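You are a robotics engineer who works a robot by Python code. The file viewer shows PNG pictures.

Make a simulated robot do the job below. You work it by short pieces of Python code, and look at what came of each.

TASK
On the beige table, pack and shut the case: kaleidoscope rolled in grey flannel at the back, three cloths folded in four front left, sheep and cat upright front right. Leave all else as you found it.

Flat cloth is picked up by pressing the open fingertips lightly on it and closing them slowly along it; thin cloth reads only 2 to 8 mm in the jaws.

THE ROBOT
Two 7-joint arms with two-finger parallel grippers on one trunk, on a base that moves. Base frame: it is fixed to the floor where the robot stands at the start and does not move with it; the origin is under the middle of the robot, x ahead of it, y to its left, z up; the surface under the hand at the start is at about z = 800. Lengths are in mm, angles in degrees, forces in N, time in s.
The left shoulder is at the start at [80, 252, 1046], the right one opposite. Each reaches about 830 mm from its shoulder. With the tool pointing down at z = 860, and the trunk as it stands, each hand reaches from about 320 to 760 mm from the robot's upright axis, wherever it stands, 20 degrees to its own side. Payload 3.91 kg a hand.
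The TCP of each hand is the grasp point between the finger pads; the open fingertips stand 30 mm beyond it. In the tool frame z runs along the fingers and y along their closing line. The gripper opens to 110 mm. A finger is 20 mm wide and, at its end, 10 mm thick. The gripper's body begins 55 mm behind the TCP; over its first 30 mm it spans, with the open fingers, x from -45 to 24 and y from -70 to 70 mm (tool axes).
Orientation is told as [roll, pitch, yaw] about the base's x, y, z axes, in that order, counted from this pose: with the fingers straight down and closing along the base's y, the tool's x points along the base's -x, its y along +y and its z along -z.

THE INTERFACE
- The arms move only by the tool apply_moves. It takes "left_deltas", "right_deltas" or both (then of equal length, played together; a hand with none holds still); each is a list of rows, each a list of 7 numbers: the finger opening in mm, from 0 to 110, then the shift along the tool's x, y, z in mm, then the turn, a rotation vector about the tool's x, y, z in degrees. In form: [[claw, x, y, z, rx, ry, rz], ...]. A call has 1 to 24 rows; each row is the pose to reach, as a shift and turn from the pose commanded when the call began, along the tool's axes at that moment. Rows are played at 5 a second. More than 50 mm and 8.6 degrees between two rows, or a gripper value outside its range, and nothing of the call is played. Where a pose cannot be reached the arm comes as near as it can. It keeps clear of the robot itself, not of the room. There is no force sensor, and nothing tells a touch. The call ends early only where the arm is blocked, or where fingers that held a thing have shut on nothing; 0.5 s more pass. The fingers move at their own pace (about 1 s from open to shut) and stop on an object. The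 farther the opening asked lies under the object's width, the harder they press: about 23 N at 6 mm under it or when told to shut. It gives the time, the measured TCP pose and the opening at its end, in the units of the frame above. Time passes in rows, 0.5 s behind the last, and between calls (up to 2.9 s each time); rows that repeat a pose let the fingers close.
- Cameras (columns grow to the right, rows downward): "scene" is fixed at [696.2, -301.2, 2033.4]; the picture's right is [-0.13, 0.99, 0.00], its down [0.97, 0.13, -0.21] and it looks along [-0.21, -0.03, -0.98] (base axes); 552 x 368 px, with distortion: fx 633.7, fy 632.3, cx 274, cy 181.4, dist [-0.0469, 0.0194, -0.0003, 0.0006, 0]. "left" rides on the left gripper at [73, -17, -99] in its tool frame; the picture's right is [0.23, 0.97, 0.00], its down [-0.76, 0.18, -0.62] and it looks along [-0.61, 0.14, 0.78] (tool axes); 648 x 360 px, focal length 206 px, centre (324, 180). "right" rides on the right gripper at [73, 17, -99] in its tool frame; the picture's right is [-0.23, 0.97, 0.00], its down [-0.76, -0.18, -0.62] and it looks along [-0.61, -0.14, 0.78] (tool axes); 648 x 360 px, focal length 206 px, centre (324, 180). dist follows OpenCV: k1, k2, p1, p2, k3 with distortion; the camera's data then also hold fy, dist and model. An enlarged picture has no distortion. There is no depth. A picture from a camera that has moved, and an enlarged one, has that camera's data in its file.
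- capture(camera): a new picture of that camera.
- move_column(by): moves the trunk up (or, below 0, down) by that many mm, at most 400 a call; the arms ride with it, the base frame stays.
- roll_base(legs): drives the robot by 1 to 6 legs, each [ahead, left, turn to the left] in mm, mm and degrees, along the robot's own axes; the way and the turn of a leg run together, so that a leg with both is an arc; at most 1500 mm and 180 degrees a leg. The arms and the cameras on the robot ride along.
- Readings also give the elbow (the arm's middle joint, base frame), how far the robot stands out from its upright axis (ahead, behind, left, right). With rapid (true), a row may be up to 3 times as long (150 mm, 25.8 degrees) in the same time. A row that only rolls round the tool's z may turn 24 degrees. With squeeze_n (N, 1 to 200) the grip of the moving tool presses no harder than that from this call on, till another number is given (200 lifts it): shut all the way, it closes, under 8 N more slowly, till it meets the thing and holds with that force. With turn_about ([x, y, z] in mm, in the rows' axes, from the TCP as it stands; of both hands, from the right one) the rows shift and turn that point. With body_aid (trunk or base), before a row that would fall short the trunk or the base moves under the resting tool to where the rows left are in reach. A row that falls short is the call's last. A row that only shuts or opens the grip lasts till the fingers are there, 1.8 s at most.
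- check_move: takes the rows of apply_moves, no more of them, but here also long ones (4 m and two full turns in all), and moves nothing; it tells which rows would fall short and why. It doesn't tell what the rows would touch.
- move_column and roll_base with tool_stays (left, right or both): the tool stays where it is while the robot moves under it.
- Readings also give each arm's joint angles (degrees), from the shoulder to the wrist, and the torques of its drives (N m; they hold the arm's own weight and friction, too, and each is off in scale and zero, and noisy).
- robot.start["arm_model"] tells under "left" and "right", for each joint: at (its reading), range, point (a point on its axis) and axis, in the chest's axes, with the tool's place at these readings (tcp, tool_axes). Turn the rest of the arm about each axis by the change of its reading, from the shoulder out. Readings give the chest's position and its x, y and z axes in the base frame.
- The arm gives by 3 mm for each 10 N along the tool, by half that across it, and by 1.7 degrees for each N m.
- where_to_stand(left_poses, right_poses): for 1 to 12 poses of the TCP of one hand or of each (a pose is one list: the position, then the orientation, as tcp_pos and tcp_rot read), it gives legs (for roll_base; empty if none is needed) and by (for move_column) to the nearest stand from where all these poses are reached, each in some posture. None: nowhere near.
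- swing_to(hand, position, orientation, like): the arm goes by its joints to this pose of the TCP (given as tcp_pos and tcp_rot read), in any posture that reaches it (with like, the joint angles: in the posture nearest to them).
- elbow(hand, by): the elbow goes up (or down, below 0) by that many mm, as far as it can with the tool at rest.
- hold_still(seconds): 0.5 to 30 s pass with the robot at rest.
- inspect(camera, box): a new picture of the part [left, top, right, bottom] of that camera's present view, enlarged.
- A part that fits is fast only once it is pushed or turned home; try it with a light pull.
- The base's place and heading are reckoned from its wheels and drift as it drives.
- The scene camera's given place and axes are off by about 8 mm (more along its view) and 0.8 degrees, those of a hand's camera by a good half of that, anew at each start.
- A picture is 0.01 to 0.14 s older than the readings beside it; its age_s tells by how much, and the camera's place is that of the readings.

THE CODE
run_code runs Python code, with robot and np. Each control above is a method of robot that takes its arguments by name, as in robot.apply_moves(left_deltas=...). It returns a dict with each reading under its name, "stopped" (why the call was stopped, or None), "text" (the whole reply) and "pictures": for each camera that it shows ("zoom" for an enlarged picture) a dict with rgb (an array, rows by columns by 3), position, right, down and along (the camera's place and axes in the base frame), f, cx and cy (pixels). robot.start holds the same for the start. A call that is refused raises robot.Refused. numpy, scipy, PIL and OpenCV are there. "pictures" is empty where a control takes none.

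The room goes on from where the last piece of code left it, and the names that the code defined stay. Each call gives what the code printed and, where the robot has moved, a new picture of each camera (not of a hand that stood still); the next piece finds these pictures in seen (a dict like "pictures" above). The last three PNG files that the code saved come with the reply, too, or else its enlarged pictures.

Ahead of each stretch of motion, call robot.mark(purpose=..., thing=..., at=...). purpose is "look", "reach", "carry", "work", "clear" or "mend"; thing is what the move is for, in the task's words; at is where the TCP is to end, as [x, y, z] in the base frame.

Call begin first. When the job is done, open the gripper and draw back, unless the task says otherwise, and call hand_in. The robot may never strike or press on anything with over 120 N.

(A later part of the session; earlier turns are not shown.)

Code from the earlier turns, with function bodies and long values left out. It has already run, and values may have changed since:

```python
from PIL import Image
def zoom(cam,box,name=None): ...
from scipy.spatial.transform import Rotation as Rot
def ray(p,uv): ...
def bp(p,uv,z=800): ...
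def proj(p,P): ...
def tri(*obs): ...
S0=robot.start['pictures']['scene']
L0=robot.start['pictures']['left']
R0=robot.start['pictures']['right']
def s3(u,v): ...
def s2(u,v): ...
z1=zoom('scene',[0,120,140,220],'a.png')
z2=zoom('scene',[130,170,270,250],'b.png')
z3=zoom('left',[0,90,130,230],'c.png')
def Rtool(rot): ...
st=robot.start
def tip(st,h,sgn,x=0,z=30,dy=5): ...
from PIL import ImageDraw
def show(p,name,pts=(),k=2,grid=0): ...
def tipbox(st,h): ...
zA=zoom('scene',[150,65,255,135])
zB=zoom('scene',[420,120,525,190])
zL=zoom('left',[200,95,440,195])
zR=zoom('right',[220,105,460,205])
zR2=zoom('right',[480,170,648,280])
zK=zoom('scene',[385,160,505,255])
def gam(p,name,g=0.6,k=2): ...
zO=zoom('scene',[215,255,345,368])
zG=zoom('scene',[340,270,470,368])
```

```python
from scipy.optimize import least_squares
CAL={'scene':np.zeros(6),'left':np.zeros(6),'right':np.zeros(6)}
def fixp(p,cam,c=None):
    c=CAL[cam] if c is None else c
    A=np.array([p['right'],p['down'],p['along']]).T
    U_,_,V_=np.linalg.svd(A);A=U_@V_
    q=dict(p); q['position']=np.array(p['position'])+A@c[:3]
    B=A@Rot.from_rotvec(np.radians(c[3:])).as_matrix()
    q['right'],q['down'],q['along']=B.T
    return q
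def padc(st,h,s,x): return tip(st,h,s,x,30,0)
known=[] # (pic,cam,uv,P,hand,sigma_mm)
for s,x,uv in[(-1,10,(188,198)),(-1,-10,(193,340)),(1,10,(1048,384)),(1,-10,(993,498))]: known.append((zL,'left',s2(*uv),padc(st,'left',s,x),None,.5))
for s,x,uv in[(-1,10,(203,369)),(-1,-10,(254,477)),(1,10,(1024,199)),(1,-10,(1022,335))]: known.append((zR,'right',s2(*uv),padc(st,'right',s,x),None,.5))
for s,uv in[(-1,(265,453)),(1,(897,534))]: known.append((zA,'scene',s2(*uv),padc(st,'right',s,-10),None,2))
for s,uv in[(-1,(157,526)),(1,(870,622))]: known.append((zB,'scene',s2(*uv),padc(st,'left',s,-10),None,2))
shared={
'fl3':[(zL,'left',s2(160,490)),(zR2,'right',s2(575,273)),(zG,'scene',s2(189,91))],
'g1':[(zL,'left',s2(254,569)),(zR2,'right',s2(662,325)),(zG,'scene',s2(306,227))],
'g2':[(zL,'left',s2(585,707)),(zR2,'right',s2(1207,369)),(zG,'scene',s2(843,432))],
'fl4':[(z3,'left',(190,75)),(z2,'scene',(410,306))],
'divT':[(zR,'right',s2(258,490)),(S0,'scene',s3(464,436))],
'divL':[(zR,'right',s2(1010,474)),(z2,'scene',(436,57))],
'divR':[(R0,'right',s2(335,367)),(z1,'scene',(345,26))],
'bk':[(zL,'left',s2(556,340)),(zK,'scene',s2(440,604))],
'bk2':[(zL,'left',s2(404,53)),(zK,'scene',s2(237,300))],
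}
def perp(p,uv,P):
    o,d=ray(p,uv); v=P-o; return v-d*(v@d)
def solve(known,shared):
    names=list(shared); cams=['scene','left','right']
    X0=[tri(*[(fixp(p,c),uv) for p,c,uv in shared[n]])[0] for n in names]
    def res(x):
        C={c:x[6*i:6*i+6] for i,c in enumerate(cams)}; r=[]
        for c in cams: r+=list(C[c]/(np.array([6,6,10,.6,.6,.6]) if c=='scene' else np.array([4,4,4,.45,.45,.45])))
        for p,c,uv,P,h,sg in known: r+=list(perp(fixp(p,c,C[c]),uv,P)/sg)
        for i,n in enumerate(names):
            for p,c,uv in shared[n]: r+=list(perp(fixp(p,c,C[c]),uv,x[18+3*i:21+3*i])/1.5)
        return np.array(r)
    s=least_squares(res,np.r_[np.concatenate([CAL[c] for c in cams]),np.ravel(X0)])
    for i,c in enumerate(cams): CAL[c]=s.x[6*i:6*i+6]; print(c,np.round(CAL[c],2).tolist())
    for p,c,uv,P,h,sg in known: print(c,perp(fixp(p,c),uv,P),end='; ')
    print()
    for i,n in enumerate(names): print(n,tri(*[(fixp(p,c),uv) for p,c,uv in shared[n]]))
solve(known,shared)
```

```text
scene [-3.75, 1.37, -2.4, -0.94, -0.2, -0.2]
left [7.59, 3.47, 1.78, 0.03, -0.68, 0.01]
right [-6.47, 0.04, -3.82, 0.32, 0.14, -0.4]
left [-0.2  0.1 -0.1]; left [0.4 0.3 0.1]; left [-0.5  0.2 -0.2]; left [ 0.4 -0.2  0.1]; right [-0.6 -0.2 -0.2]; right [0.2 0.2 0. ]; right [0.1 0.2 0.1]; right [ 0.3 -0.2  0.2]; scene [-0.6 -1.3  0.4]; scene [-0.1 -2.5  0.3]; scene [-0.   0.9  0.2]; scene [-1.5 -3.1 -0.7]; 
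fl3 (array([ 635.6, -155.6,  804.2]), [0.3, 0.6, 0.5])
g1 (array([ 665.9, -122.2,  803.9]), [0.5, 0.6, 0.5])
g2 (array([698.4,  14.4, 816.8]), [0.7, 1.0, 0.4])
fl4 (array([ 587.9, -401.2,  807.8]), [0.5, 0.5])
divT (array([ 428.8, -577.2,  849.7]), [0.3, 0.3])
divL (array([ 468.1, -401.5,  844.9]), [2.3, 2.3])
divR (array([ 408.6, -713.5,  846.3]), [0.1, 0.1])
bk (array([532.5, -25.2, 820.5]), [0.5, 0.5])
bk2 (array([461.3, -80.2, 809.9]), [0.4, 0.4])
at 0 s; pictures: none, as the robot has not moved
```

```python
Sf=fixp(S0,'scene');Lf=fixp(L0,'left');Rf=fixp(R0,'right')
ZT=801.
a=bp(Sf,s3(835,277),ZT);b=bp(Sf,s3(1320,424),ZT); print('near edge',a,b,np.degrees(np.arctan2(*(b-a)[:2])))
a=bp(Sf,s3(55,862),ZT);b=bp(Sf,s3(860,1100),ZT); print('far edge',a,b,np.degrees(np.arctan2(*(b-a)[:2])))
a=bp(Sf,s3(1510,540),ZT);b=bp(Sf,s3(1370,1100),ZT); print('left edge',a,b,np.degrees(np.arctan2(*(b-a)[1::-1])))
YAW=-10.5
RT=Rot.from_euler('z',YAW,degrees=True).as_matrix()
def T(P): return RT.T@np.array(P,float)
def B(P): return RT@np.array(P,float)
for n,uv in dict(tabFR=(55,862),tabNL=(1510,540),tabN=(1320,424),tabL=(1370,1100),tabN2=(835,277),tabR=(190,515),tabF=(860,1100),fl1=(855,306),fl2=(1208,420),fl3=(1073,845),fl4=(704,720),black=(1330,630),green=(1200,1020),orange=(840,950)).items():
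    print(n,T(bp(Sf,s3(*uv),ZT+1)))
print('corner',T(bp(Lf,s2(864,86),ZT)))
print('c4 inner',T(tri((Sf,s3(186,484)),(Rf,s2(348,515)))[0]))
for z in (905,915,925):
    print(z,[T(bp(Sf,s3(*uv),z)) for uv in [(331,97),(829,248),(704,672),(172,490)]])
    print('  right cam: inner near edge',T(bp(Rf,s2(0,55),z)),T(bp(Rf,s2(900,5),z)),'left wall inner',T(bp(Rf,s2(992,5),z)),T(bp(Rf,s2(897,280),z)),'outer',T(bp(Rf,s2(1020,5),z)),'right wall inner',T(bp(Rf,s2(0,125),z)))
for n in ['divT','divL','divR']: print(n,T(tri(*[(fixp(p,c),uv) for p,c,uv in shared[n]])[0]))
for z in (806,812):
  print('floor',z,[T(bp(Rf,s2(*uv),z)) for uv in [(548,328),(803,320),(785,408),(410,418),(355,335),(195,52)]])
print('foot',T(bp(Sf,s3(1275,410),20)),'knee',T(bp(Sf,s3(1120,340),400)))
```

```text
near edge [ 273.8 -356.8  801. ] [333.2 -20.4 801. ] 10.0097075940533
far edge [ 733.2 -804.9  801. ] [ 809.5 -269.7  801. ] 8.11836941516203
left edge [395.8 112.1 801. ] [767.8  48.7 801. ] -9.681929324673902
tabFR [ 867.5 -657.4  802. ]
tabNL [369.1 182.1 802. ]
tabN [331.7  40.5 802. ]
tabL [746.1 187.5 802. ]
tabN2 [ 334.6 -300.8  802. ]
tabR [ 626.1 -658.5  802. ]
tabF [ 845.  -117.8  802. ]
fl1 [ 350.1 -281.5  802. ]
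fl2 [352.5 -31.9 802. ]
fl3 [651.2 -36.7 802. ]
fl4 [ 648.5 -287.9  802. ]
black [464.8  83.7 802. ]
green [731.6  71.6 802. ]
orange [ 760.7 -158.4  802. ]
corner [330.1 182.4 801. ]
c4 inner [ 618.2 -628.3  903.4]
905 [array([ 353. , -634.3,  905. ]), array([ 351.7, -299.6,  905. ]), array([ 629.1, -287.6,  905. ]), array([ 624.6, -634.4,  905. ])]
  right cam: inner near edge [ 361.5 -605.5  905. ] [ 360.7 -337.8  905. ] left wall inner [ 361.8 -311.8  905. ] [ 448.1 -309.7  905. ] outer [ 362.1 -303.9  905. ] right wall inner [ 379.4 -624.7  905. ]
915 [array([ 356.5, -630.2,  915. ]), array([ 355.1, -298.4,  915. ]), array([ 630.1, -286.5,  915. ]), array([ 625.7, -630.3,  915. ])]
  right cam: inner near edge [ 361.6 -592.8  915. ] [ 360.9 -342.4  915. ] left wall inner [ 361.9 -318.1  915. ] [ 442.6 -316.1  915. ] outer [ 362.2 -310.7  915. ] right wall inner [ 378.4 -610.7  915. ]
925 [array([ 359.9, -626.1,  925. ]), array([ 358.6, -297.3,  925. ]), array([ 631.1, -285.5,  925. ]), array([ 626.7, -626.2,  925. ])]
  right cam: inner near edge [ 361.8 -580.   925. ] [ 361.1 -346.9  925. ] left wall inner [ 362.  -324.3  925. ] [ 437.1 -322.5  925. ] outer [ 362.3 -317.5  925. ] right wall inner [ 377.3 -596.7  925. ]
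divT [ 526.8 -489.4  849.7]
divL [ 533.4 -309.4  844.9]
divR [ 531.8 -627.1  846.3]
floor 806 [array([ 532.5, -490.8,  806. ]), array([ 532.4, -303.8,  806. ]), array([ 622.9, -301.8,  806. ]), array([ 623.8, -632. ,  806. ]), array([ 533.5, -637.4,  806. ]), array([ 362.9, -633.8,  806. ])]
floor 812 [array([ 528.5, -488.9,  812. ]), array([ 528.4, -306.3,  812. ]), array([ 616.7, -304.4,  812. ]), array([ 617.6, -626.8,  812. ]), array([ 529.5, -632. ,  812. ]), array([ 362.9, -628.5,  812. ])]
foot [ 71.5 124.1  20. ] knee [178.7 -81.5 400. ]
at 0 s; pictures: none, as the robot has not moved
```

```python
zC=zoom('scene',[40,245,125,305]); show(zC,'a.png')
zS=zoom('scene',[120,220,240,325]); show(zS,'b.png')
zL2=zoom('left',[0,110,110,220]); show(zL2,'c.png')
```

```text
at 0 s; pictures: a.png, b.png, c.png
```

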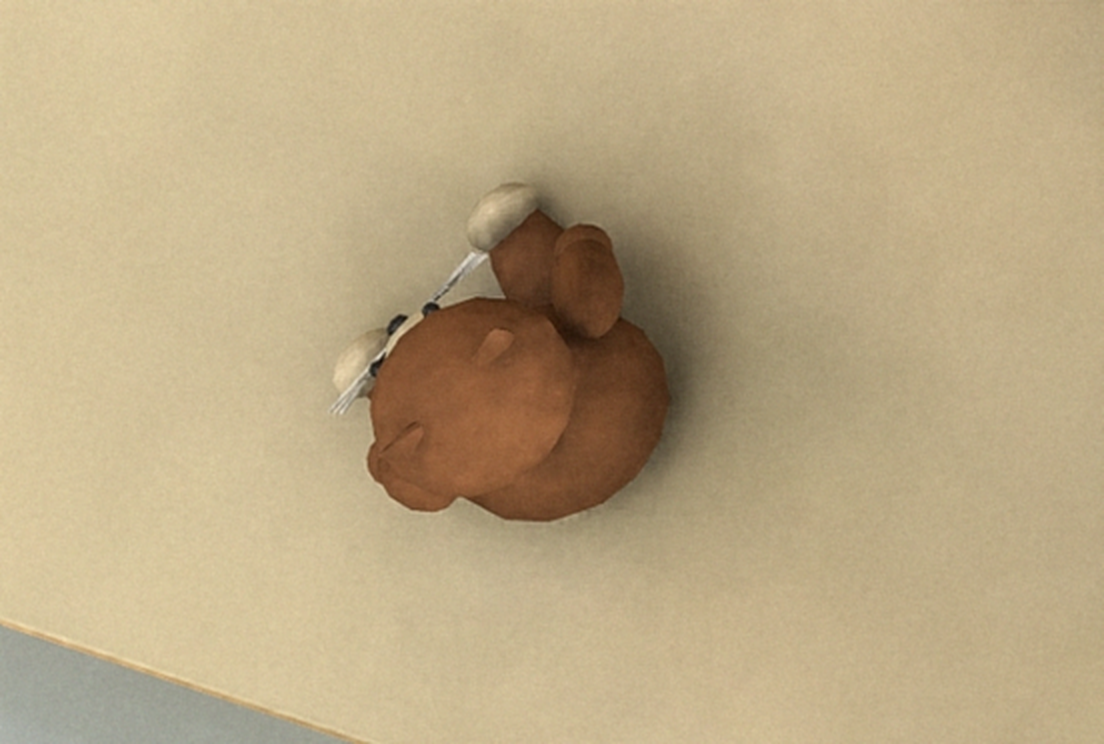

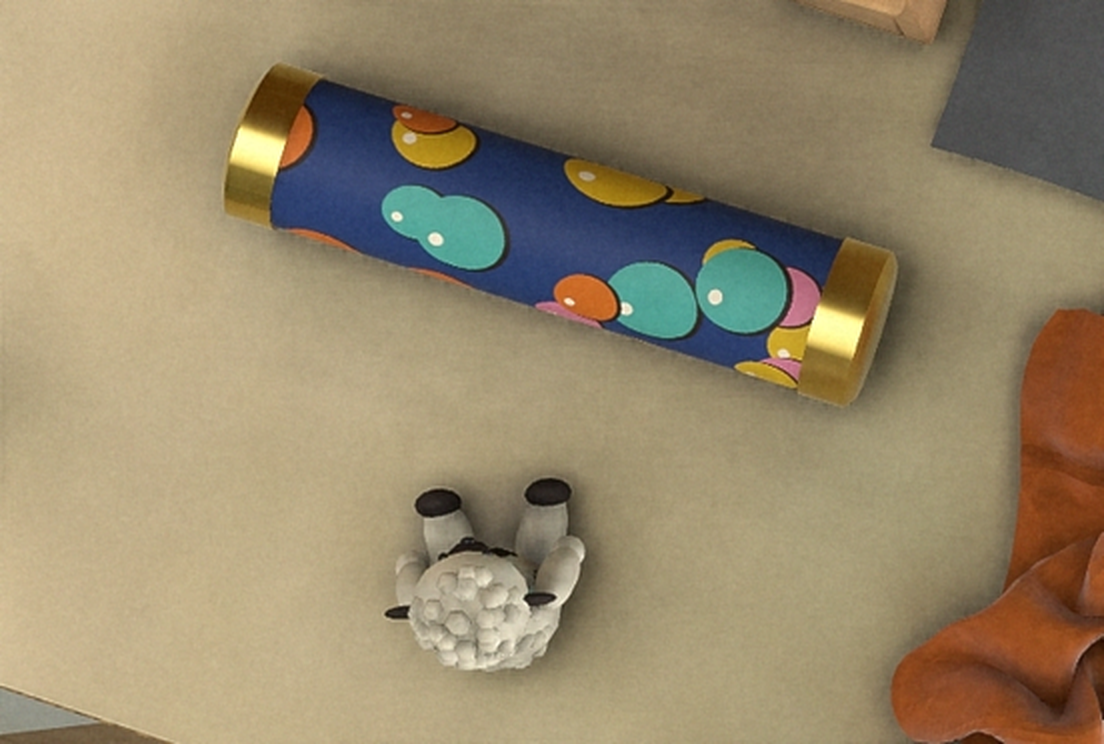

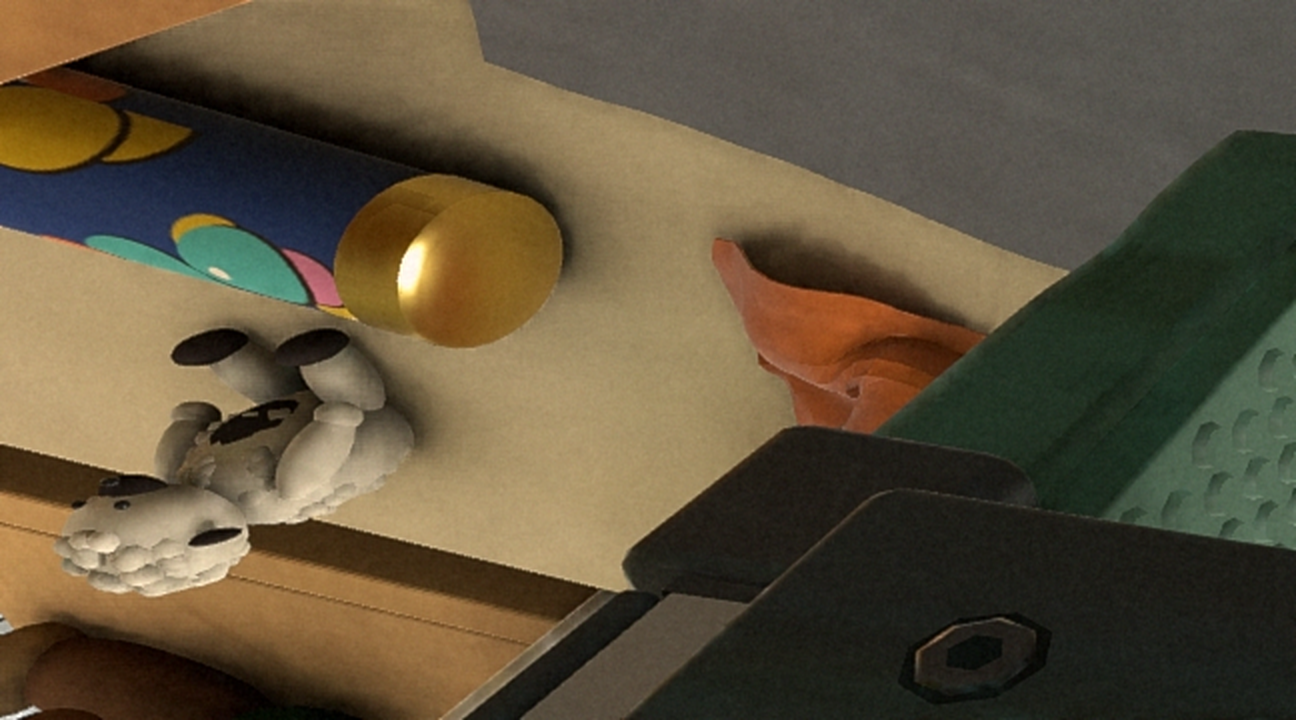

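```python
zSf=fixp(zS,'scene'); zCf=fixp(zC,'scene')
for uv in [(283,65),(235,215),(850,238),(803,395),(893,255),(850,403)]: print(T(bp(zSf,s2(*uv),ZT+23)))
print('sheep ear',T(tri((zSf,s2(541,599)),(fixp(zL2,'left'),s2(217,537)))[0]),'foot',T(tri((zSf,s2(548,491)),(fixp(zL2,'left'),s2(313,347)))[0]),T(tri((zSf,s2(438,501)),(fixp(zL2,'left'),s2(211,347)))[0]))
print('cat head',T(bp(zCf,s2(470,395),ZT+65)),'body',T(bp(zCf,s2(560,415),ZT+18)))
print('hip',T(bp(Sf,s3(1240,55),750)),T(bp(Sf,s3(1420,70),750)))
# orientation helpers in the table frame
D0=np.diag([-1.,1,-1])
def ori(yaw=0,fu=0,fv=0):
    """tool down, yawed; the wrist leans toward +u by fu and toward +v by fv degrees"""
    return Rot.from_rotvec(np.radians([-fv,fu,0])).as_matrix()@Rot.from_euler('z',yaw,degrees=True).as_matrix()@D0
def pose6(P,R):
    Rb=RT@R
    return list(B(P))+list(Rot.from_matrix(Rb@D0).as_euler('xyz',degrees=True))
for fv in (25,35):
  for fu in (8,):
    p=pose6([703,-355,832],ori(-90,fu,fv)); p2=pose6([703,-355,930],ori(-90,fu,fv))
    print(fv,fu,robot.where_to_stand(left_poses=[p,p2])['text'])
p=[pose6([u,-95,831],ori(-90)) for u in (345,660)];q=[pose6([u,-225,831],ori(90)) for u in (345,560)]
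print(robot.where_to_stand(left_poses=p,right_poses=q)['text'])
```

```text
[ 686.7 -462.4  824. ]
[ 729.2 -460.5  824. ]
[ 683.  -299.6  824. ]
[ 726.9 -297.8  824. ]
[ 683.7 -287.   824. ]
[ 724.9 -285.1  824. ]
sheep ear [ 798.3 -340.6  862.7] foot [ 773.3 -355.5  812. ] [ 785.2 -382.9  812.3]
cat head [ 809.8 -537.2  866. ] body [ 811.  -537.4  819. ]
hip [ 63.5 -78.6 750. ] [ 33.4  49.5 750. ]
25 8 legs: [[75.0, -75.0, 0.0], [0.0, 0.0, -60.0]]
by: 0.0
35 8 legs: [[75.0, -75.0, 0.0], [0.0, 0.0, -60.0]]
by: 0.0
legs: [[75.0, 0.0, 0.0], [0.0, 0.0, -30.0]]
by: -100.0
at 0 s; pictures: scene
```

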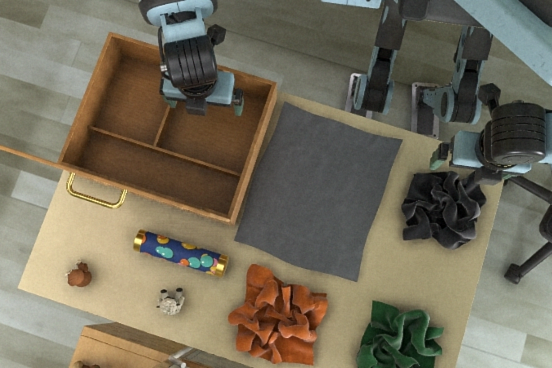

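```python
AM=robot.start['arm_model']
def fk(h,q):
    m=AM[h]; R=np.eye(3); t=np.zeros(3); pts=[]
    for i in range(7):
        a=np.array(m['axis'][i]);a=a/np.linalg.norm(a); p=np.array(m['point'][i])
        pts.append(R@p+t)
        Ri=Rot.from_rotvec(a*np.radians(q[i]-m['at'][i])).as_matrix()
        t=t+R@(p-Ri@p); R=R@Ri
    return R@np.array(m['tcp'])+t, R@np.array(m['tool_axes']).T, np.array(pts)
CH0=(np.array(st['chest position']),np.array(st['chest axes']).T)
print(CH0[0]+CH0[1]@fk('left',st['left_joint angles'])[0], np.round(CH0[1]@fk('left',st['left_joint angles'])[1],2).tolist())
def chestT(u,v,hd,dz=0):
    Rz=Rot.from_euler('z',hd,degrees=True).as_matrix()
    return np.array([u,v,dz])+Rz@(CH0[0]+[1.4,1.2,0]), Rz@CH0[1]
def ik(h,ch,P,R,q0,w=.05):
    lo,hi=np.array(AM[h]['range']).T
    Pc=ch[1].T@(np.array(P)-ch[0]);Rc=ch[1].T@R; q0=np.clip(q0,lo+2.1,hi-2.1)
    def f(q):
        p,r,_=fk(h,q); return np.r_[p-Pc,300*Rot.from_matrix(r@Rc.T).as_rotvec(),w*(q-q0)]
    s=least_squares(f,q0,bounds=(lo+2,hi-2)); pts=fk(h,s.x)[2]@ch[1].T+ch[0]
    return s.x,np.linalg.norm(s.fun[:6]),pts
def lidclear(pts):
    # least distance from the arm's centre line to the open lid
    best=1e9
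    for a,b in zip(pts[1:-1],pts[2:]):
        for t in np.linspace(0,1,12):
            p=a+(b-a)*t; e=np.array([np.sin(.12),0,np.cos(.12)]); o=np.array([630,0,900.])
            s=np.clip((p-o)@e,-100,280); c=o+e*s; c[1]=np.clip(p[1],-637,-295); best=min(best,np.linalg.norm(p-c))
    return best
def trace(h,ch,poses,q0,n=4,pr=True):
    q=np.array(q0,float); p,r,_=fk(h,q); P0=ch[0]+ch[1]@p; R0_=ch[1]@r
    for P,R in poses:
        rv=Rot.from_matrix(R@R0_.T).as_rotvec()
        for t in np.linspace(0,1,n+1)[1:]:
            q,e,pts=ik(h,ch,P0+(np.array(P)-P0)*t,Rot.from_rotvec(rv*t).as_matrix()@R0_,q)
        P0=np.array(P,float);R0_=R
        if pr: print(h,np.round(P),'err %.1f'%e,np.round(q),'elb',np.round(pts[3]),'lid %.0f'%lidclear(pts))
    return q
for stand in [(90,-60,-20),(100,-100,-20),(110,-120,-10)]:
    print(stand); ch=chestT(*stand)
    trace('left',ch,[([706,-300,930],ori(-90,5,30)),([706,-350,830],ori(-90,5,30)),([700,-200,900],ori(-90,5,30)),([455,-128,830],ori(-90,0,15)),([350,-95,831],ori(-90)),([480,-95,870],ori(-90)),([670,-95,880],ori(-90))],st['left_joint angles'])
    trace('right',ch,[([350,-225,900],ori(90)),([350,-225,831],ori(90)),([480,-225,870],ori(90)),([660,-225,880],ori(90))],st['right_joint angles'])
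```

```text
[ 433.   -15.3 1034. ] [[-1.0, -0.01, 0.0], [-0.01, 1.0, -0.0], [-0.0, -0.0, -1.0]]
(90, -60, -20)
left [ 706 -300  930] err 92.8 [ 129.   18.  -92.   85.  -90.   58. -170.] elb [ 583.  111. 1079.] lid 73
left [ 706 -350  830] err 93.5 [ 128.    9. -108.   76.  -90.   42. -170.] elb [ 574.   60. 1063.] lid 32
left [ 700 -200  900] err 88.0 [ 132.   32. -100.  100.  -90.   53. -170.] elb [ 582.  193. 1086.] lid 157
left [ 455 -128  830] err 0.0 [ 129.   33. -103.  134. -101.   67. -147.] elb [ 583.  197. 1069.] lid 271
left [350 -95 831] err 1.0 [ 132.   16. -102.  142.  -92.   78. -125.] elb [ 580.   99. 1088.] lid 332
left [480 -95 870] err 0.0 [ 135.   32. -100.  128.  -84.   81. -156.] elb [ 579.  194. 1104.] lid 257
left [670 -95 880] err 71.6 [ 132.   34.  -98.  106.  -90.   86. -170.] elb [ 580.  203. 1085.] lid 194
right [ 350 -225  900] err 40.9 [-46. 145.  90. 141. 100. -83.  -4.] elb [ 291. -577. 1102.] lid 303
right [ 350 -225  831] err 41.4 [-63. 145.  90. 142.  83. -88.  -3.] elb [ 294. -578. 1013.] lid 294
right [ 480 -225  870] err 76.2 [-55. 145.  90. 123.  91. -82. -22.] elb [ 296. -579. 1056.] lid 199
right [ 660 -225  880] err 168.9 [-55. 145.  90. 105.  90. -74. -40.] elb [ 296. -579. 1055.] lid 114
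(100, -100, -20)
left [ 706 -300  930] err 85.5 [ 129.   24.  -91.   92.  -90.   60. -170.] elb [ 595.  104. 1076.] lid 66
left [ 706 -350  830] err 83.0 [ 129.   15. -109.   83.  -90.   42. -170.] elb [ 591.   52. 1069.] lid 26
left [ 700 -200  900] err 86.5 [ 133.   38. -101.  106.  -90.   53. -170.] elb [ 585.  187. 1090.] lid 151
left [ 455 -128  830] err 0.0 [ 130.   40. -105.  141. -103.   67. -147.] elb [ 585.  195. 1072.] lid 271
left [350 -95 831] err 35.4 [ 133.   17. -104.  142.  -89.   77. -127.] elb [ 590.   65. 1093.] lid 295
left [480 -95 870] err 0.0 [ 138.   39. -102.  135.  -84.   80. -155.] elb [ 580.  193. 1111.] lid 257
left [670 -95 880] err 70.8 [ 133.   40.  -98.  112.  -90.   86. -170.] elb [ 583.  197. 1086.] lid 188
right [ 350 -225  900] err 73.6 [-45. 145.  90. 142. 102. -79.  -3.] elb [ 300. -617. 1105.] lid 297
right [ 350 -225  831] err 74.4 [-64. 145.  90. 142.  83. -84.  -3.] elb [ 304. -618. 1009.] lid 285
right [ 480 -225  870] err 103.1 [-55. 145.  90. 127.  91. -80. -18.] elb [ 306. -619. 1056.] lid 206
right [ 660 -225  880] err 187.6 [-55. 145.  90. 109.  90. -72. -36.] elb [ 306. -619. 1055.] lid 118
(110, -120, -10)
left [ 706 -300  930] err 102.0 [ 130.   13.  -92.   88.  -90.   57. -170.] elb [ 566.  104. 1083.] lid 69
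left [ 706 -350  830] err 99.3 [ 129.    4. -109.   80.  -90.   40. -170.] elb [ 561.   51. 1071.] lid 28
left [ 700 -200  900] err 101.5 [ 134.   27. -102.  103.  -90.   50. -170.] elb [ 557.  183. 1099.] lid 152
left [ 455 -128  830] err 0.0 [ 132.   30. -106.  136. -100.   63. -153.] elb [ 553.  205. 1085.] lid 271
left [350 -95 831] err 20.8 [ 135.   12. -105.  142.  -90.   74. -132.] elb [ 562.  101. 1108.] lid 322
left [480 -95 870] err 0.0 [ 139.   29. -103.  130.  -82.   77. -161.] elb [ 548.  199. 1124.] lid 257
left [670 -95 880] err 87.4 [ 135.   28. -102.  108.  -90.   82. -170.] elb [ 554.  193. 1103.] lid 190
right [ 350 -225  900] err 61.7 [-44. 145.  90. 142. 105. -81.   6.] elb [ 396. -594. 1111.] lid 240
right [ 350 -225  831] err 63.5 [-64. 145.  90. 142.  86. -86.   7.] elb [ 401. -595. 1009.] lid 223
right [ 480 -225  870] err 58.7 [-54. 145.  90. 129.  92. -84.  -6.] elb [ 403. -595. 1058.] lid 175
right [ 660 -225  880] err 120.4 [-54. 145.  90. 106.  91. -79. -29.] elb [ 403. -595. 1058.] lid 58
at 0 s; pictures: none, as the robot has not moved
```

```python
rng=np.random.default_rng(0)
def allik(h,ch,P,R,n=30):
    lo,hi=np.array(AM[h]['range']).T; out=[]
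    for i in range(n):
        q,e,pts=ik(h,ch,P,R,rng.uniform(lo,hi),w=.002)
        if e<1: out.append((q,pts))
    out.sort(key=lambda a:(np.sign(a[0][5]),a[0][1]>90,a[1][3][2]))
    return out
ch=chestT(30,-50,0)
for h,P,R in [('left',[450,-50,831],ori(0)),('right',[450,-200,831],ori(0))]:
    print(h,P)
    for q,pts in allik(h,ch,P,R): print(np.round(q),np.round(pts[3]))
```

```text
left [450, -50, 831]
[  97.   10.  -68.  108.   69. -113.   89.] [415. 236. 911.]
[  97.   10.  -68.  108.   69. -113.   89.] [415. 236. 911.]
[  97.   10.  -68.  108.   69. -113.   89.] [415. 236. 911.]
[  99.   11.  -69.  108.   71. -111.   89.] [418. 240. 919.]
[ 145.    9. -116.  108.  105.  -63.   91.] [ 426.  227. 1154.]
[ 166.   -8. -139.  108.  138.  -37.   71.] [ 365.  136. 1252.]
[  97.   10.  -68.  108. -111.  113.  -91.] [415. 236. 911.]
[ 107.   13.  -77.  108. -103.  103.  -88.] [430. 252. 958.]
[ 111.   14.  -82.  108. -100.   99.  -87.] [434. 256. 980.]
[ 138.   12. -109.  108.  -81.   70.  -87.] [ 435.  242. 1120.]
right [450, -200, 831]
[  91.   36.  -59.  124.   74. -113.   78.] [ 362. -474.  909.]
[  91.   36.  -59.  124.   74. -113.   78.] [ 362. -474.  909.]
[  91.   36.  -59.  124.   74. -113.   78.] [ 362. -474.  909.]
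[110.  41. -79. 124.  82. -97.  81.] [ 375. -497.  987.]
[126.  41. -97. 124.  88. -84.  82.] [ 380. -499. 1053.]
[ 130.   41. -102.  124.   90.  -81.   83.] [ 381. -497. 1069.]
[ 138.   39. -111.  124.   93.  -74.   82.] [ 381. -489. 1105.]
[ 159.   27. -137.  124.  106.  -51.   78.] [ 372. -432. 1209.]
[-32. 145.  57. 124.  98. -64.  81.] [ 379. -471. 1150.]
[-32. 145.  57. 124.  98. -64.  81.] [ 379. -471. 1150.]
[ 143.   37. -117.  124.  -85.   69.  -98.] [ 380. -482. 1126.]
[ 166.   19. -145.  124.  -67.   41. -106.] [ 363. -396. 1243.]
[-32. 145.  57. 124. -82.  64. -99.] [ 379. -471. 1150.]
[-32. 145.  57. 124. -82.  64. -99.] [ 379. -471. 1150.]
[-32. 145.  57. 124. -82.  64. -99.] [ 379. -471. 1150.]
at 0 s; pictures: none, as the robot has not moved
```

```python
chA=chestT(110,-110,-20); chS=chestT(-1.2,-1.4,10.4); chB=chestT(45,-90,0)
qL=np.array([125,20,-95,100,95,-60,0.])
q,e,pts=ik('left',chA,[620,-150,980],ori(-90,5,20),qL); print(q,e,pts[3]); qLA=q
trace('left',chA,[([706,-300,900],ori(-90,7,28)),([709,-342,841],ori(-90,7,28)),([709,-320,900],ori(-90,7,28)),([690,-120,910],ori(-90,0,20))],q)
q0=np.array(st['left_joint angles'])
for t in np.linspace(0,1,9):
    p,r,pts=fk('left',q0+(q-q0)*t); print(np.round(chS[0]+chS[1]@p),np.round(chS[1]@r[:,2],2).tolist(),np.round(chS[0]+chS[1]@pts[3]))
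print('B')
trace('left',chB,[([455,-130,841],ori(-90,0,20)),([355,-90,831],ori(-90)),([480,-90,870],ori(-90)),([670,-160,880],ori(-90,0,10))],q)
qR=np.array([130,41,-102,124,90,-81,-7.])
q,e,pts=ik('right',chB,[360,-230,950],ori(90),qR); print(q,e,pts[3]); qRB=q
trace('right',chB,[([355,-230,831],ori(90)),([480,-230,870],ori(90)),([640,-160,840],ori(90)),([540,-300,960],ori(90,-14)),([572,-468,860],ori(90,-14)),([445,-400,860],ori(0))],q)
q0=np.array(st['right_joint angles'])
for t in np.linspace(0,1,9):
    p,r,pts=fk('right',q0+(qRB-q0)*t); print(np.round(chB[0]+chB[1]@p),np.round(chB[1]@r[:,2],2).tolist(),np.round(chB[0]+chB[1]@pts[3]))
```

```text
[137.   44.6 -87.9 108.5 109.9 -78.5  -5.3] 0.019628699251348244 [ 580.5  214.3 1108.5]
left [ 706 -300  900] err 0.0 [125.  20. -89.  72. 107. -68. -21.] elb [ 606.   72. 1055.] lid 97
left [ 709 -342  841] err 0.0 [119.  12. -90.  62. 105. -64. -25.] elb [ 597.   25. 1024.] lid 89
left [ 709 -320  900] err 0.0 [125.  16. -89.  67. 107. -68. -22.] elb [ 603.   49. 1055.] lid 89
left [ 690 -120  910] err 0.0 [130.  48. -92. 103. 101. -73. -16.] elb [ 578.  232. 1075.] lid 225
[ 429.   63. 1034.] [0.0, 0.0, -1.0] [ 327.  351. 1177.]
[ 388.    4. 1058.] [-0.25, -0.47, -0.85] [ 322.  375. 1169.]
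[ 381.  -35. 1124.] [-0.32, -0.82, -0.47] [ 315.  398. 1161.]
[ 424.  -38. 1194.] [-0.12, -0.99, -0.06] [ 307.  420. 1153.]
[ 499.   -3. 1225.] [0.26, -0.95, 0.15] [ 297.  442. 1144.]
[ 569.   59. 1196.] [0.63, -0.78, 0.04] [ 285.  462. 1135.]
[ 592.  125. 1119.] [0.76, -0.57, -0.31] [ 272.  482. 1126.]
[ 551.  180. 1033.] [0.56, -0.42, -0.71] [ 257.  500. 1117.]
[459. 222. 980.] [0.1, -0.34, -0.94] [ 240.  516. 1109.]
B
left [ 455 -130  841] err 0.0 [126.  19. -97. 114.  88. -63.   5.] elb [ 451.  241. 1056.] lid 279
left [355 -90 831] err 0.0 [ 132.   10. -102.  127.   91.  -77.   25.] elb [ 456.  193. 1091.] lid 348
left [480 -90 870] err 0.0 [134.  14. -99. 106.  98. -82.   0.] elb [ 452.  215. 1101.] lid 261
left [ 670 -160  880] err 0.1 [127.  -7. -94.  43. 102. -82. -40.] elb [ 452.   91. 1065.] lid 161
[145.4  41.3 -90.3 140.2 111.7 -86.5   8.1] 0.025257244228895654 [ 375.8 -538.2 1147.5]
right [ 355 -230  831] err 9.0 [ 132.   39. -105.  142.   88.  -79.   13.] elb [ 402. -526. 1080.] lid 237
right [ 480 -230  870] err 0.0 [ 135.   39. -101.  120.   96.  -83.  -10.] elb [ 400. -526. 1097.] lid 174
right [ 640 -160  840] err 0.0 [ 128.   16. -101.   75.   97.  -82.  -32.] elb [ 454. -403. 1067.] lid 77
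right [ 540 -300  960] err 0.0 [144.  49. -97. 118.  93. -86. -22.] elb [ 352. -573. 1127.] lid 145
right [ 572 -468  860] err 0.0 [ 135.   69. -104.  109.   83.  -75.  -49.] elb [ 271. -641. 1067.] lid 101
right [ 445 -400  860] err 0.0 [ 136.   71. -104.  130.   92.  -86.   59.] elb [ 260. -646. 1069.] lid 195
[ 408. -569.  959.] [0.01, -0.0, -1.0] [ 109. -645. 1184.]
[ 407. -536.  933.] [0.03, 0.16, -0.99] [ 108. -664. 1129.]
[ 414. -487.  918.] [0.03, 0.3, -0.95] [ 128. -673. 1080.]
[ 422. -429.  915.] [0.01, 0.39, -0.92] [ 166. -673. 1043.]
[ 423. -369.  922.] [-0.04, 0.43, -0.9] [ 215. -662. 1025.]
[ 415. -313.  934.] [-0.08, 0.41, -0.91] [ 268. -643. 1027.]
[ 398. -269.  944.] [-0.1, 0.33, -0.94] [ 318. -615. 1051.]
[ 378. -241.  950.] [-0.08, 0.19, -0.98] [ 355. -579. 1093.]
[ 360. -230.  950.] [0.0, 0.0, -1.0] [ 376. -538. 1147.]
at 0 s; pictures: none, as the robot has not moved
```

```python
zc=zoom('left',[400,0,648,200]); gam(zc,'a.png',.55)
zd=zoom('scene',[440,100,552,320]); gam(zd,'b.png',.7)
for uv in [(915,130),(1296,240),(1296,310),(875,150),(1000,300),(1100,240),(1035,0)]:
    print(uv,[T(bp(Lf,s2(*uv),z)) for z in (480,600,800,900)])
```

```text
(915, 130) [array([312.6, 418.7, 480. ]), array([321.4, 349.5, 600. ]), array([336. , 234.1, 800. ]), array([343.3, 176.4, 900. ])]
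(1296, 240) [array([ 184.5, 1099.4,  480. ]), array([216.8, 905.1, 600. ]), array([270.6, 581.4, 800. ]), array([297.5, 419.5, 900. ])]
(1296, 310) [array([ 253.6, 1268. ,  480. ]), array([ 273.2, 1042.8,  600. ]), array([305.9, 667.4, 800. ]), array([322.2, 479.7, 900. ])]
(875, 150) [array([354.7, 386. , 480. ]), array([355.8, 322.8, 600. ]), array([357.5, 217.4, 800. ]), array([358.3, 164.7, 900. ])]
(1000, 300) [array([455.2, 765.1, 480. ]), array([437.8, 632.2, 600. ]), array([408.7, 410.8, 800. ]), array([394.2, 300.1, 900. ])]
(1100, 240) [array([311.4, 813.4, 480. ]), array([320.4, 671.7, 600. ]), array([335.4, 435.5, 800. ]), array([342.9, 317.4, 900. ])]
(1035, 0) [array([152.8, 443.3, 480. ]), array([190.9, 369.5, 600. ]), array([254.5, 246.6, 800. ]), array([286.2, 185.2, 900. ])]
at 0 s; pictures: a.png, b.png
```

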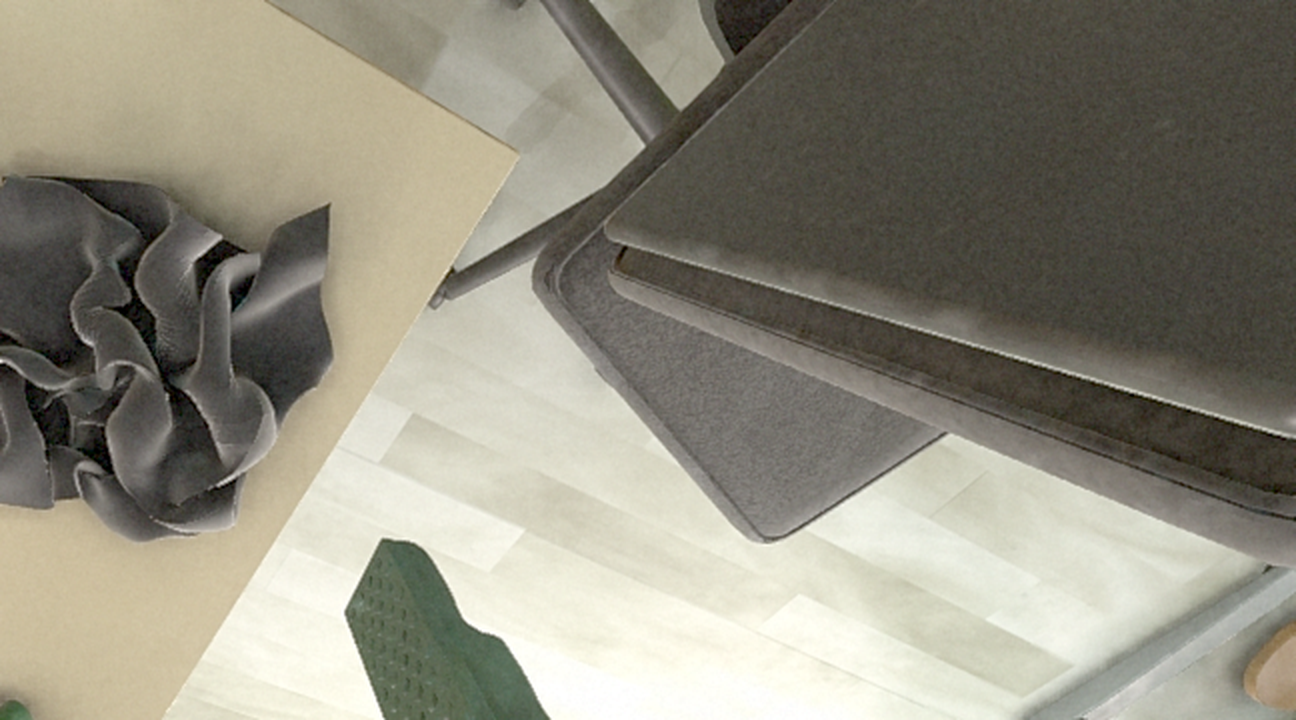

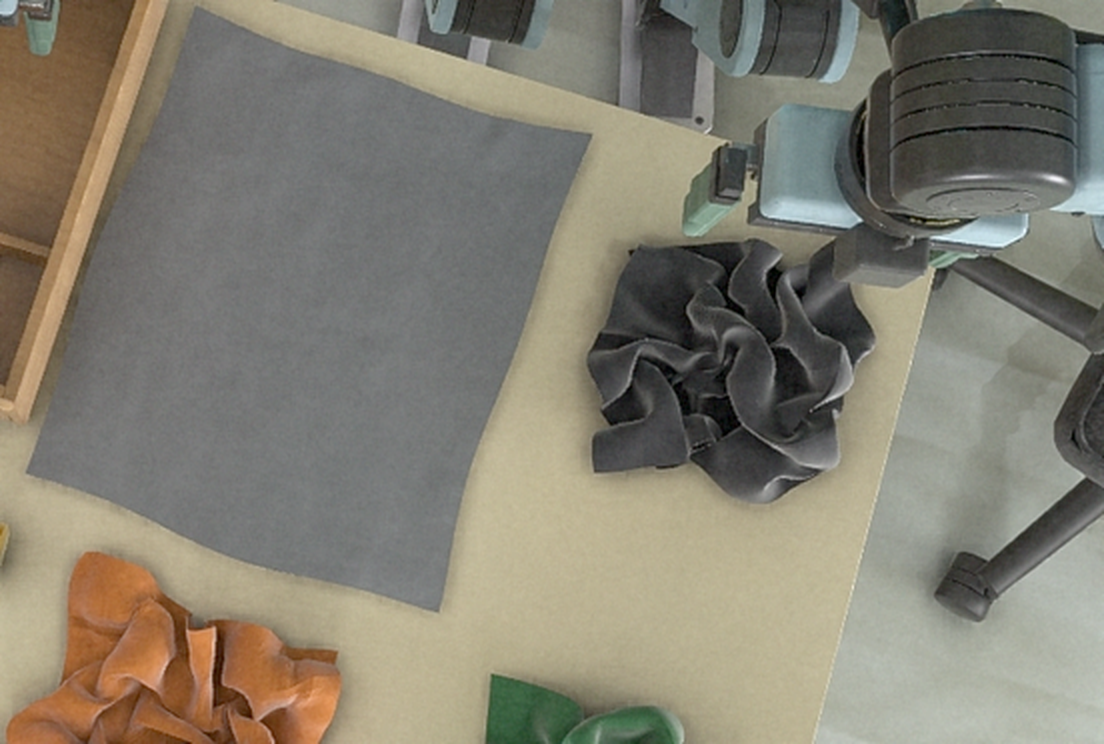

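```python
from scipy.interpolate import PchipInterpolator
LAST=dict(robot.start); CMD={}; GR={'left':110.,'right':110.}
def meas(h,r=None):
    r=r or LAST
    return T(r[h+'_tcp_pos']), RT.T@Rtool(r[h+'_tcp_rot'])
def sync(*hs):
    for h in hs or ('left','right'): CMD[h]=meas(h)
sync()
def upd(r,pr=True):
    for k,v in r.items():
        if k!='pictures': LAST[k]=v
    if pr:
        print('t',r.get('clock'),'stopped',r['stopped'])
        for h in ('left','right'):
            P,R=meas(h); print(' ',h,P,'err',P-CMD[h][0],'w',LAST[h+'_gripper_width'],'q',np.round(LAST[h+'_joint angles']),'elb',np.round(T(LAST[h+'_elbow'])))
    return r
def chest(): return T(LAST['chest position']), RT.T@np.array(LAST['chest axes']).T
def base():
    x,y,h=LAST['robot x, y, heading']; p=T([x,y,0]); return np.array([p[0],p[1],h-YAW])
def plan(W,step=40,astep=7.5,ease=True,lin=False):
    hs=list(W); n=len(W[hs[0]]); seq={}
    for h in hs:
        P,R=CMD[h]; g=GR[h]; s=[(np.array(P,float),R,g)]
        for w in W[h]:
            w=list(w)+[None]*(3-len(w))
            P=P if w[0] is None else np.array(w[0],float); R=R if w[1] is None else w[1]; g=g if w[2] is None else w[2]
            s.append((P,R,g))
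        seq[h]=s
    stp=np.broadcast_to(step,(n,))
    d=[max(max(np.linalg.norm(seq[h][i+1][0]-seq[h][i][0])/stp[i],np.degrees(Rot.from_matrix(seq[h][i+1][1]@seq[h][i][1].T).magnitude())/astep,.3) for h in hs) for i in range(n)]
    S=np.r_[0,np.cumsum(d)]; N=int(np.ceil(S[-1]-1e-6))+(1 if ease and S[-1]>2 else 0)
    while True:
        if ease and N>2:
            w=np.ones(N); w[0]=w[-1]=.5; ts=np.cumsum(w)/w.sum()*S[-1]
        else: ts=np.arange(1,N+1)/N*S[-1]
        out={};ok=True
        for h in hs:
            Ps=np.array([a[0] for a in seq[h]])
            f=(lambda t:np.array([np.interp(t,S,Ps[:,k]) for k in range(3)])) if (lin or n==1) else PchipInterpolator(S,Ps)
            o=[]
            for t in ts:
                t=min(t,S[-1]); i=min(np.searchsorted(S,t-1e-9)-1,n-1); a=(t-S[i])/(S[i+1]-S[i])
                Ra,Rb=seq[h][i][1],seq[h][i+1][1]
                R=Rot.from_rotvec(Rot.from_matrix(Rb@Ra.T).as_rotvec()*a).as_matrix()@Ra
                o.append((np.array(f(t)),R,seq[h][i+1][2]))
            out[h]=o; pv=[CMD[h]]+o
            for a,b in zip(pv,pv[1:]):
                if np.linalg.norm(a[0]-b[0])>49 or np.degrees(Rot.from_matrix(a[1]@b[1].T).magnitude())>8.4: ok=False
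        if ok: return out
        N+=1
def rows(h,o):
    P0,R0_=CMD[h]
    return [[float(g)]+list(map(float,R0_.T@(P-P0)))+list(map(float,np.degrees(Rot.from_matrix(R0_.T@R).as_rotvec()))) for P,R,g in o]
def play(out,**kw):
    N=len(next(iter(out.values()))); nc=int(np.ceil(N/24)); m=int(np.ceil(N/nc))
    for i in range(0,N,m):
        r=robot.apply_moves(**{h+'_deltas':rows(h,o[i:i+m]) for h,o in out.items()},**kw)
        for h,o in out.items(): e=o[i:i+m][-1]; CMD[h]=(e[0],e[1]); GR[h]=e[2]
        upd(r,pr=(i+m>=N or bool(r['stopped'])))
        if r['stopped']:
            print(r['text']); sync(*out); raise RuntimeError('stopped')
    return r
def go(L=None,R=None,step=40,astep=7.5,ease=True,lin=False,dry=False,**kw):
    W={h:w for h,w in (('left',L),('right',R)) if w}
    out=plan(W,step,astep,ease,lin)
    if dry:
        N=len(next(iter(out.values()))); idx=sorted(set(np.linspace(0,N-1,min(N,24)).round().astype(int)))
        print(N,'rows;',robot.check_move(**{h+'_deltas':rows(h,[o[i] for i in idx]) for h,o in out.items()})['text']); return out
    return play(out,**kw)
def grip(L=None,R=None,n=1,**kw):
    return play({h:[(CMD[h][0],CMD[h][1],g)]*n for h,g in (('left',L),('right',R)) if g is not None},**kw)
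def mark(p,t,P): robot.mark(purpose=p,thing=t,at=[float(x) for x in B(P)])
def drive(u,v,hd,**kw):
    b=base(); th=np.radians(hd-b[2]); d=Rot.from_euler('z',-b[2],degrees=True).apply([u-b[0],v-b[1],0])[:2]
    if abs(th)>1e-3:
        V=np.array([[np.sin(th),-(1-np.cos(th))],[1-np.cos(th),np.sin(th)]])/th; d=np.linalg.solve(V,d)
    r=robot.roll_base(legs=[[float(d[0]),float(d[1]),float(np.degrees(th))]],**kw); upd(r,False); sync(); upd(r); print('base',base()); return r
q,e,pts=ik('left',chA,[560,-215,1010],ori(-90,0,0),[146,15,-85,100,110,-88,0.],w=.3); print(q,e)
p,r_,pts=fk('left',q); ch=chest(); Pt=ch[0]+ch[1]@p; Rt=ch[1]@r_; print(Pt,ch[0]+ch[1]@pts[3])
mark('reach','kaleidoscope',Pt)
p6=pose6(Pt,Rt)
r=robot.swing_to(hand='left',position=p6[:3],orientation=p6[3:],like=list(map(float,q))); CMD['left']=(Pt,Rt); upd(r); print(r['text'])
```

```text
[146.1  22.1 -90.8 101.  112.3 -93.5   9.4] 0.25335349304058535
[ 440.   136.4 1010. ] [ 304.3  411.9 1169.6]
t 5.6 stopped None
  left [ 439.9  136.5 1010.4] err [-0.1  0.   0.4] w 109.9 q [144.  22. -88. 101. 111. -96.  10.] elb [ 309.  412. 1159.]
  right [ 442.8 -406.1  958.7] err [0. 0. 0.] w 109.9 q [ 52. 116. -17. 119. 113. -81.  20.] elb [ 163. -535. 1184.]
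clock: 5.6
left_tcp_pos: [457.4, 54.0, 1010.4]
left_tcp_rot: [-0.2, 0.2, -70.0]
left_gripper_width: 109.9
left_joint angles: [143.8, 22.0, -88.0, 100.8, 110.9, -95.9, 10.2]
left_joint torques: [17.2, 2.24, 8.42, -1.21, -0.12, 0.0, -0.09]
left_elbow: [378.9, 349.1, 1159.0]
right_tcp_pos: [361.4, -480.0, 958.7]
right_tcp_rot: [-0.2, -0.5, -0.2]
right_gripper_width: 109.9
right_joint angles: [52.0, 115.7, -17.1, 119.4, 112.6, -80.9, 19.8]
right_joint torques: [5.7, 12.79, 6.66, -2.65, 0.01, -0.12, -0.05]
right_elbow: [63.1, -556.0, 1184.2]
trunk travel left (down, up): [-307.0, 207.0]
robot x, y, heading: [-1.4, -1.2, -0.1]
stands out: [530.0, 320.0, 410.0, 630.0]
chest position: [63.0, -0.0, 1056.5]
chest axes: [[0.8365, 0.0, -0.548], [0.0, 1.0, 0.0], [0.548, 0.0, 0.8365]]
at 6 s; pictures: scene, left
```

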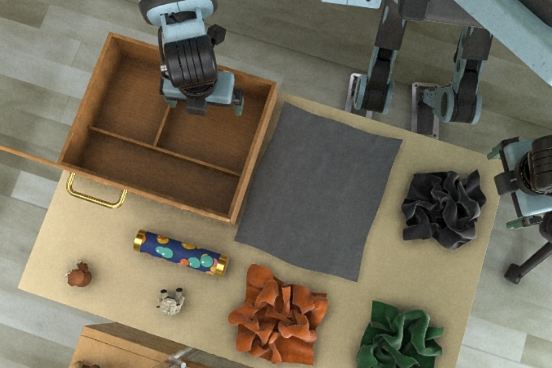

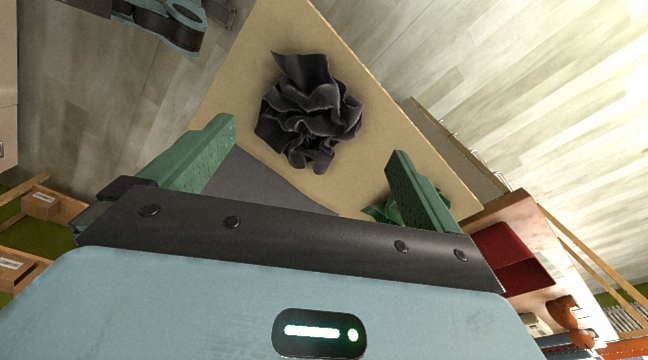

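```python
zK2=zoom('left',[225,40,405,185]); gam(zK2,'a.png',.55)
mark('reach','kaleidoscope',[560,-215,1010])
r=drive(110,-110,-20)
```

```text
t 7.9 stopped None
  left [ 558.3 -217.  1010.1] err [0. 0. 0.] w 109.9 q [144.  22. -88. 101. 111. -96.  10.] elb [ 587.   87. 1159.]
  right [ 283.9 -684.3  958.3] err [0. 0. 0.] w 109.9 q [ 52. 116. -17. 119. 113. -81.  20.] elb [ -22. -652. 1184.]
base [ 113.9 -110.7  -20.5]
at 8 s; pictures: scene, right, left, a.png
```

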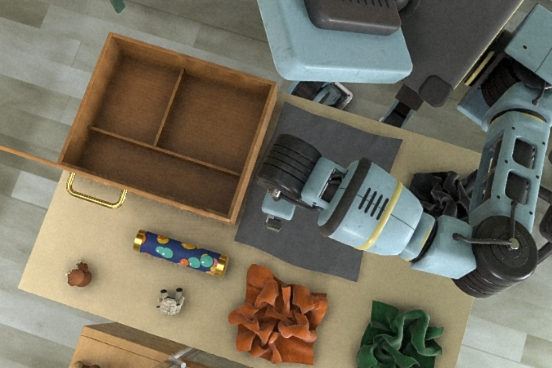

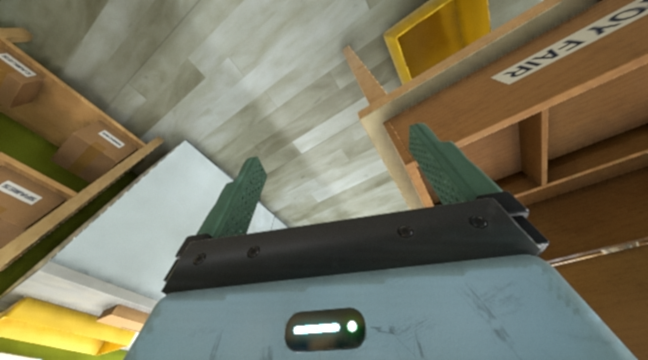

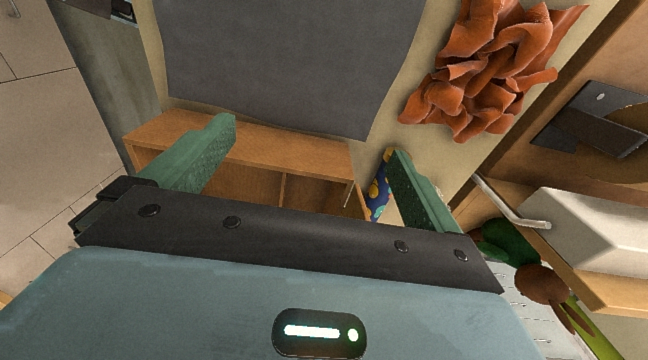

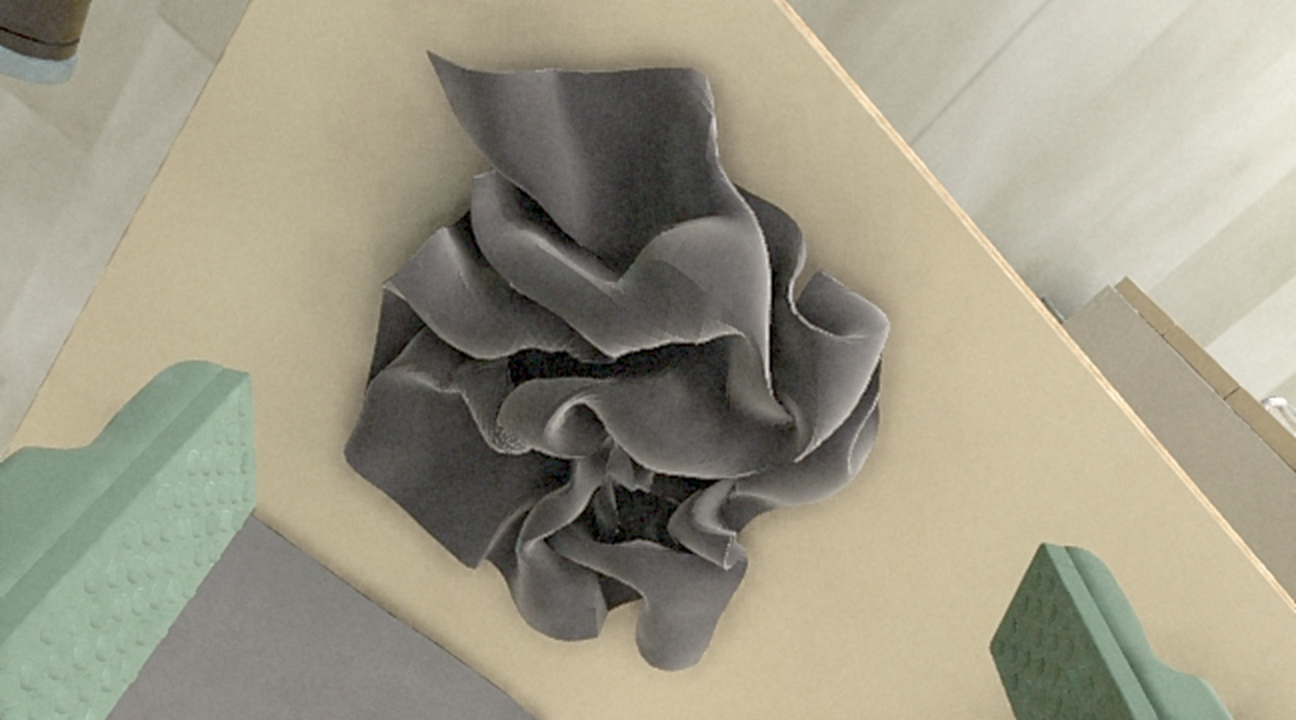

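```python
DR=np.zeros(3) # odometry -> table: du,dv,dtheta
def Rd(): return Rot.from_euler('z',DR[2],degrees=True).as_matrix()
def O2T(P): return Rd()@T(P)+[DR[0],DR[1],0]
def T2O(P): return B(Rd().T@(np.array(P,float)-[DR[0],DR[1],0]))
def meas(h,r=None):
    r=r or LAST
    return O2T(r[h+'_tcp_pos']), Rd()@RT.T@Rtool(r[h+'_tcp_rot'])
def chest(): return O2T(LAST['chest position']), Rd()@RT.T@np.array(LAST['chest axes']).T
def base():
    x,y,h=LAST['robot x, y, heading']; p=O2T([x,y,0]); return np.array([p[0],p[1],h-YAW+DR[2]])
def pose6(P,R): return list(map(float,T2O(P)))+list(map(float,Rot.from_matrix(RT@Rd().T@R@D0).as_euler('xyz',degrees=True)))
def mark(p,t,P): robot.mark(purpose=p,thing=t,at=[float(x) for x in T2O(P)])
def W(p,cam):
    q=fixp(p,cam)
    M=RT.T if cam=='scene' else Rd()@RT.T
    q['position']=T(q['position']) if cam=='scene' else O2T(q['position'])
    for k in('right','down','along'): q[k]=M@q[k]
    return q
def Z(cam,box,name=None,g=1.,pts=()):
    p=W(zoom(cam,box),cam)
    if name:
        q=dict(p); q['rgb']=(255*(p['rgb']/255.)**g).astype(np.uint8); show(q,name,pts)
    return p
def C(cam,name=None,g=1.,pts=(),k=2):
    p=W(robot.capture(camera=cam)['pictures'][cam],cam)
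    if name:
        q=dict(p); q['rgb']=(255*(p['rgb']/255.)**g).astype(np.uint8); show(q,name,pts,k)
    return p
def b2(p,uv,z=802): return bp(p,s2(*uv),z)
def t2(*obs): return tri(*[(p,s2(*uv)) for p,uv in obs])
pa=Z('left',[140,60,460,240],'a.png',pts=[[350.1,-281.5,802],[648.5,-287.9,802]])
pb=Z('right',[330,0,648,300],'b.png')
pc=Z('scene',[20,20,300,240],'c.png')
zK2t=fixp(zK2,'left'); zK2t=W(zK2,'left')
```

```text
at 8 s; pictures: a.png, b.png, c.png
```

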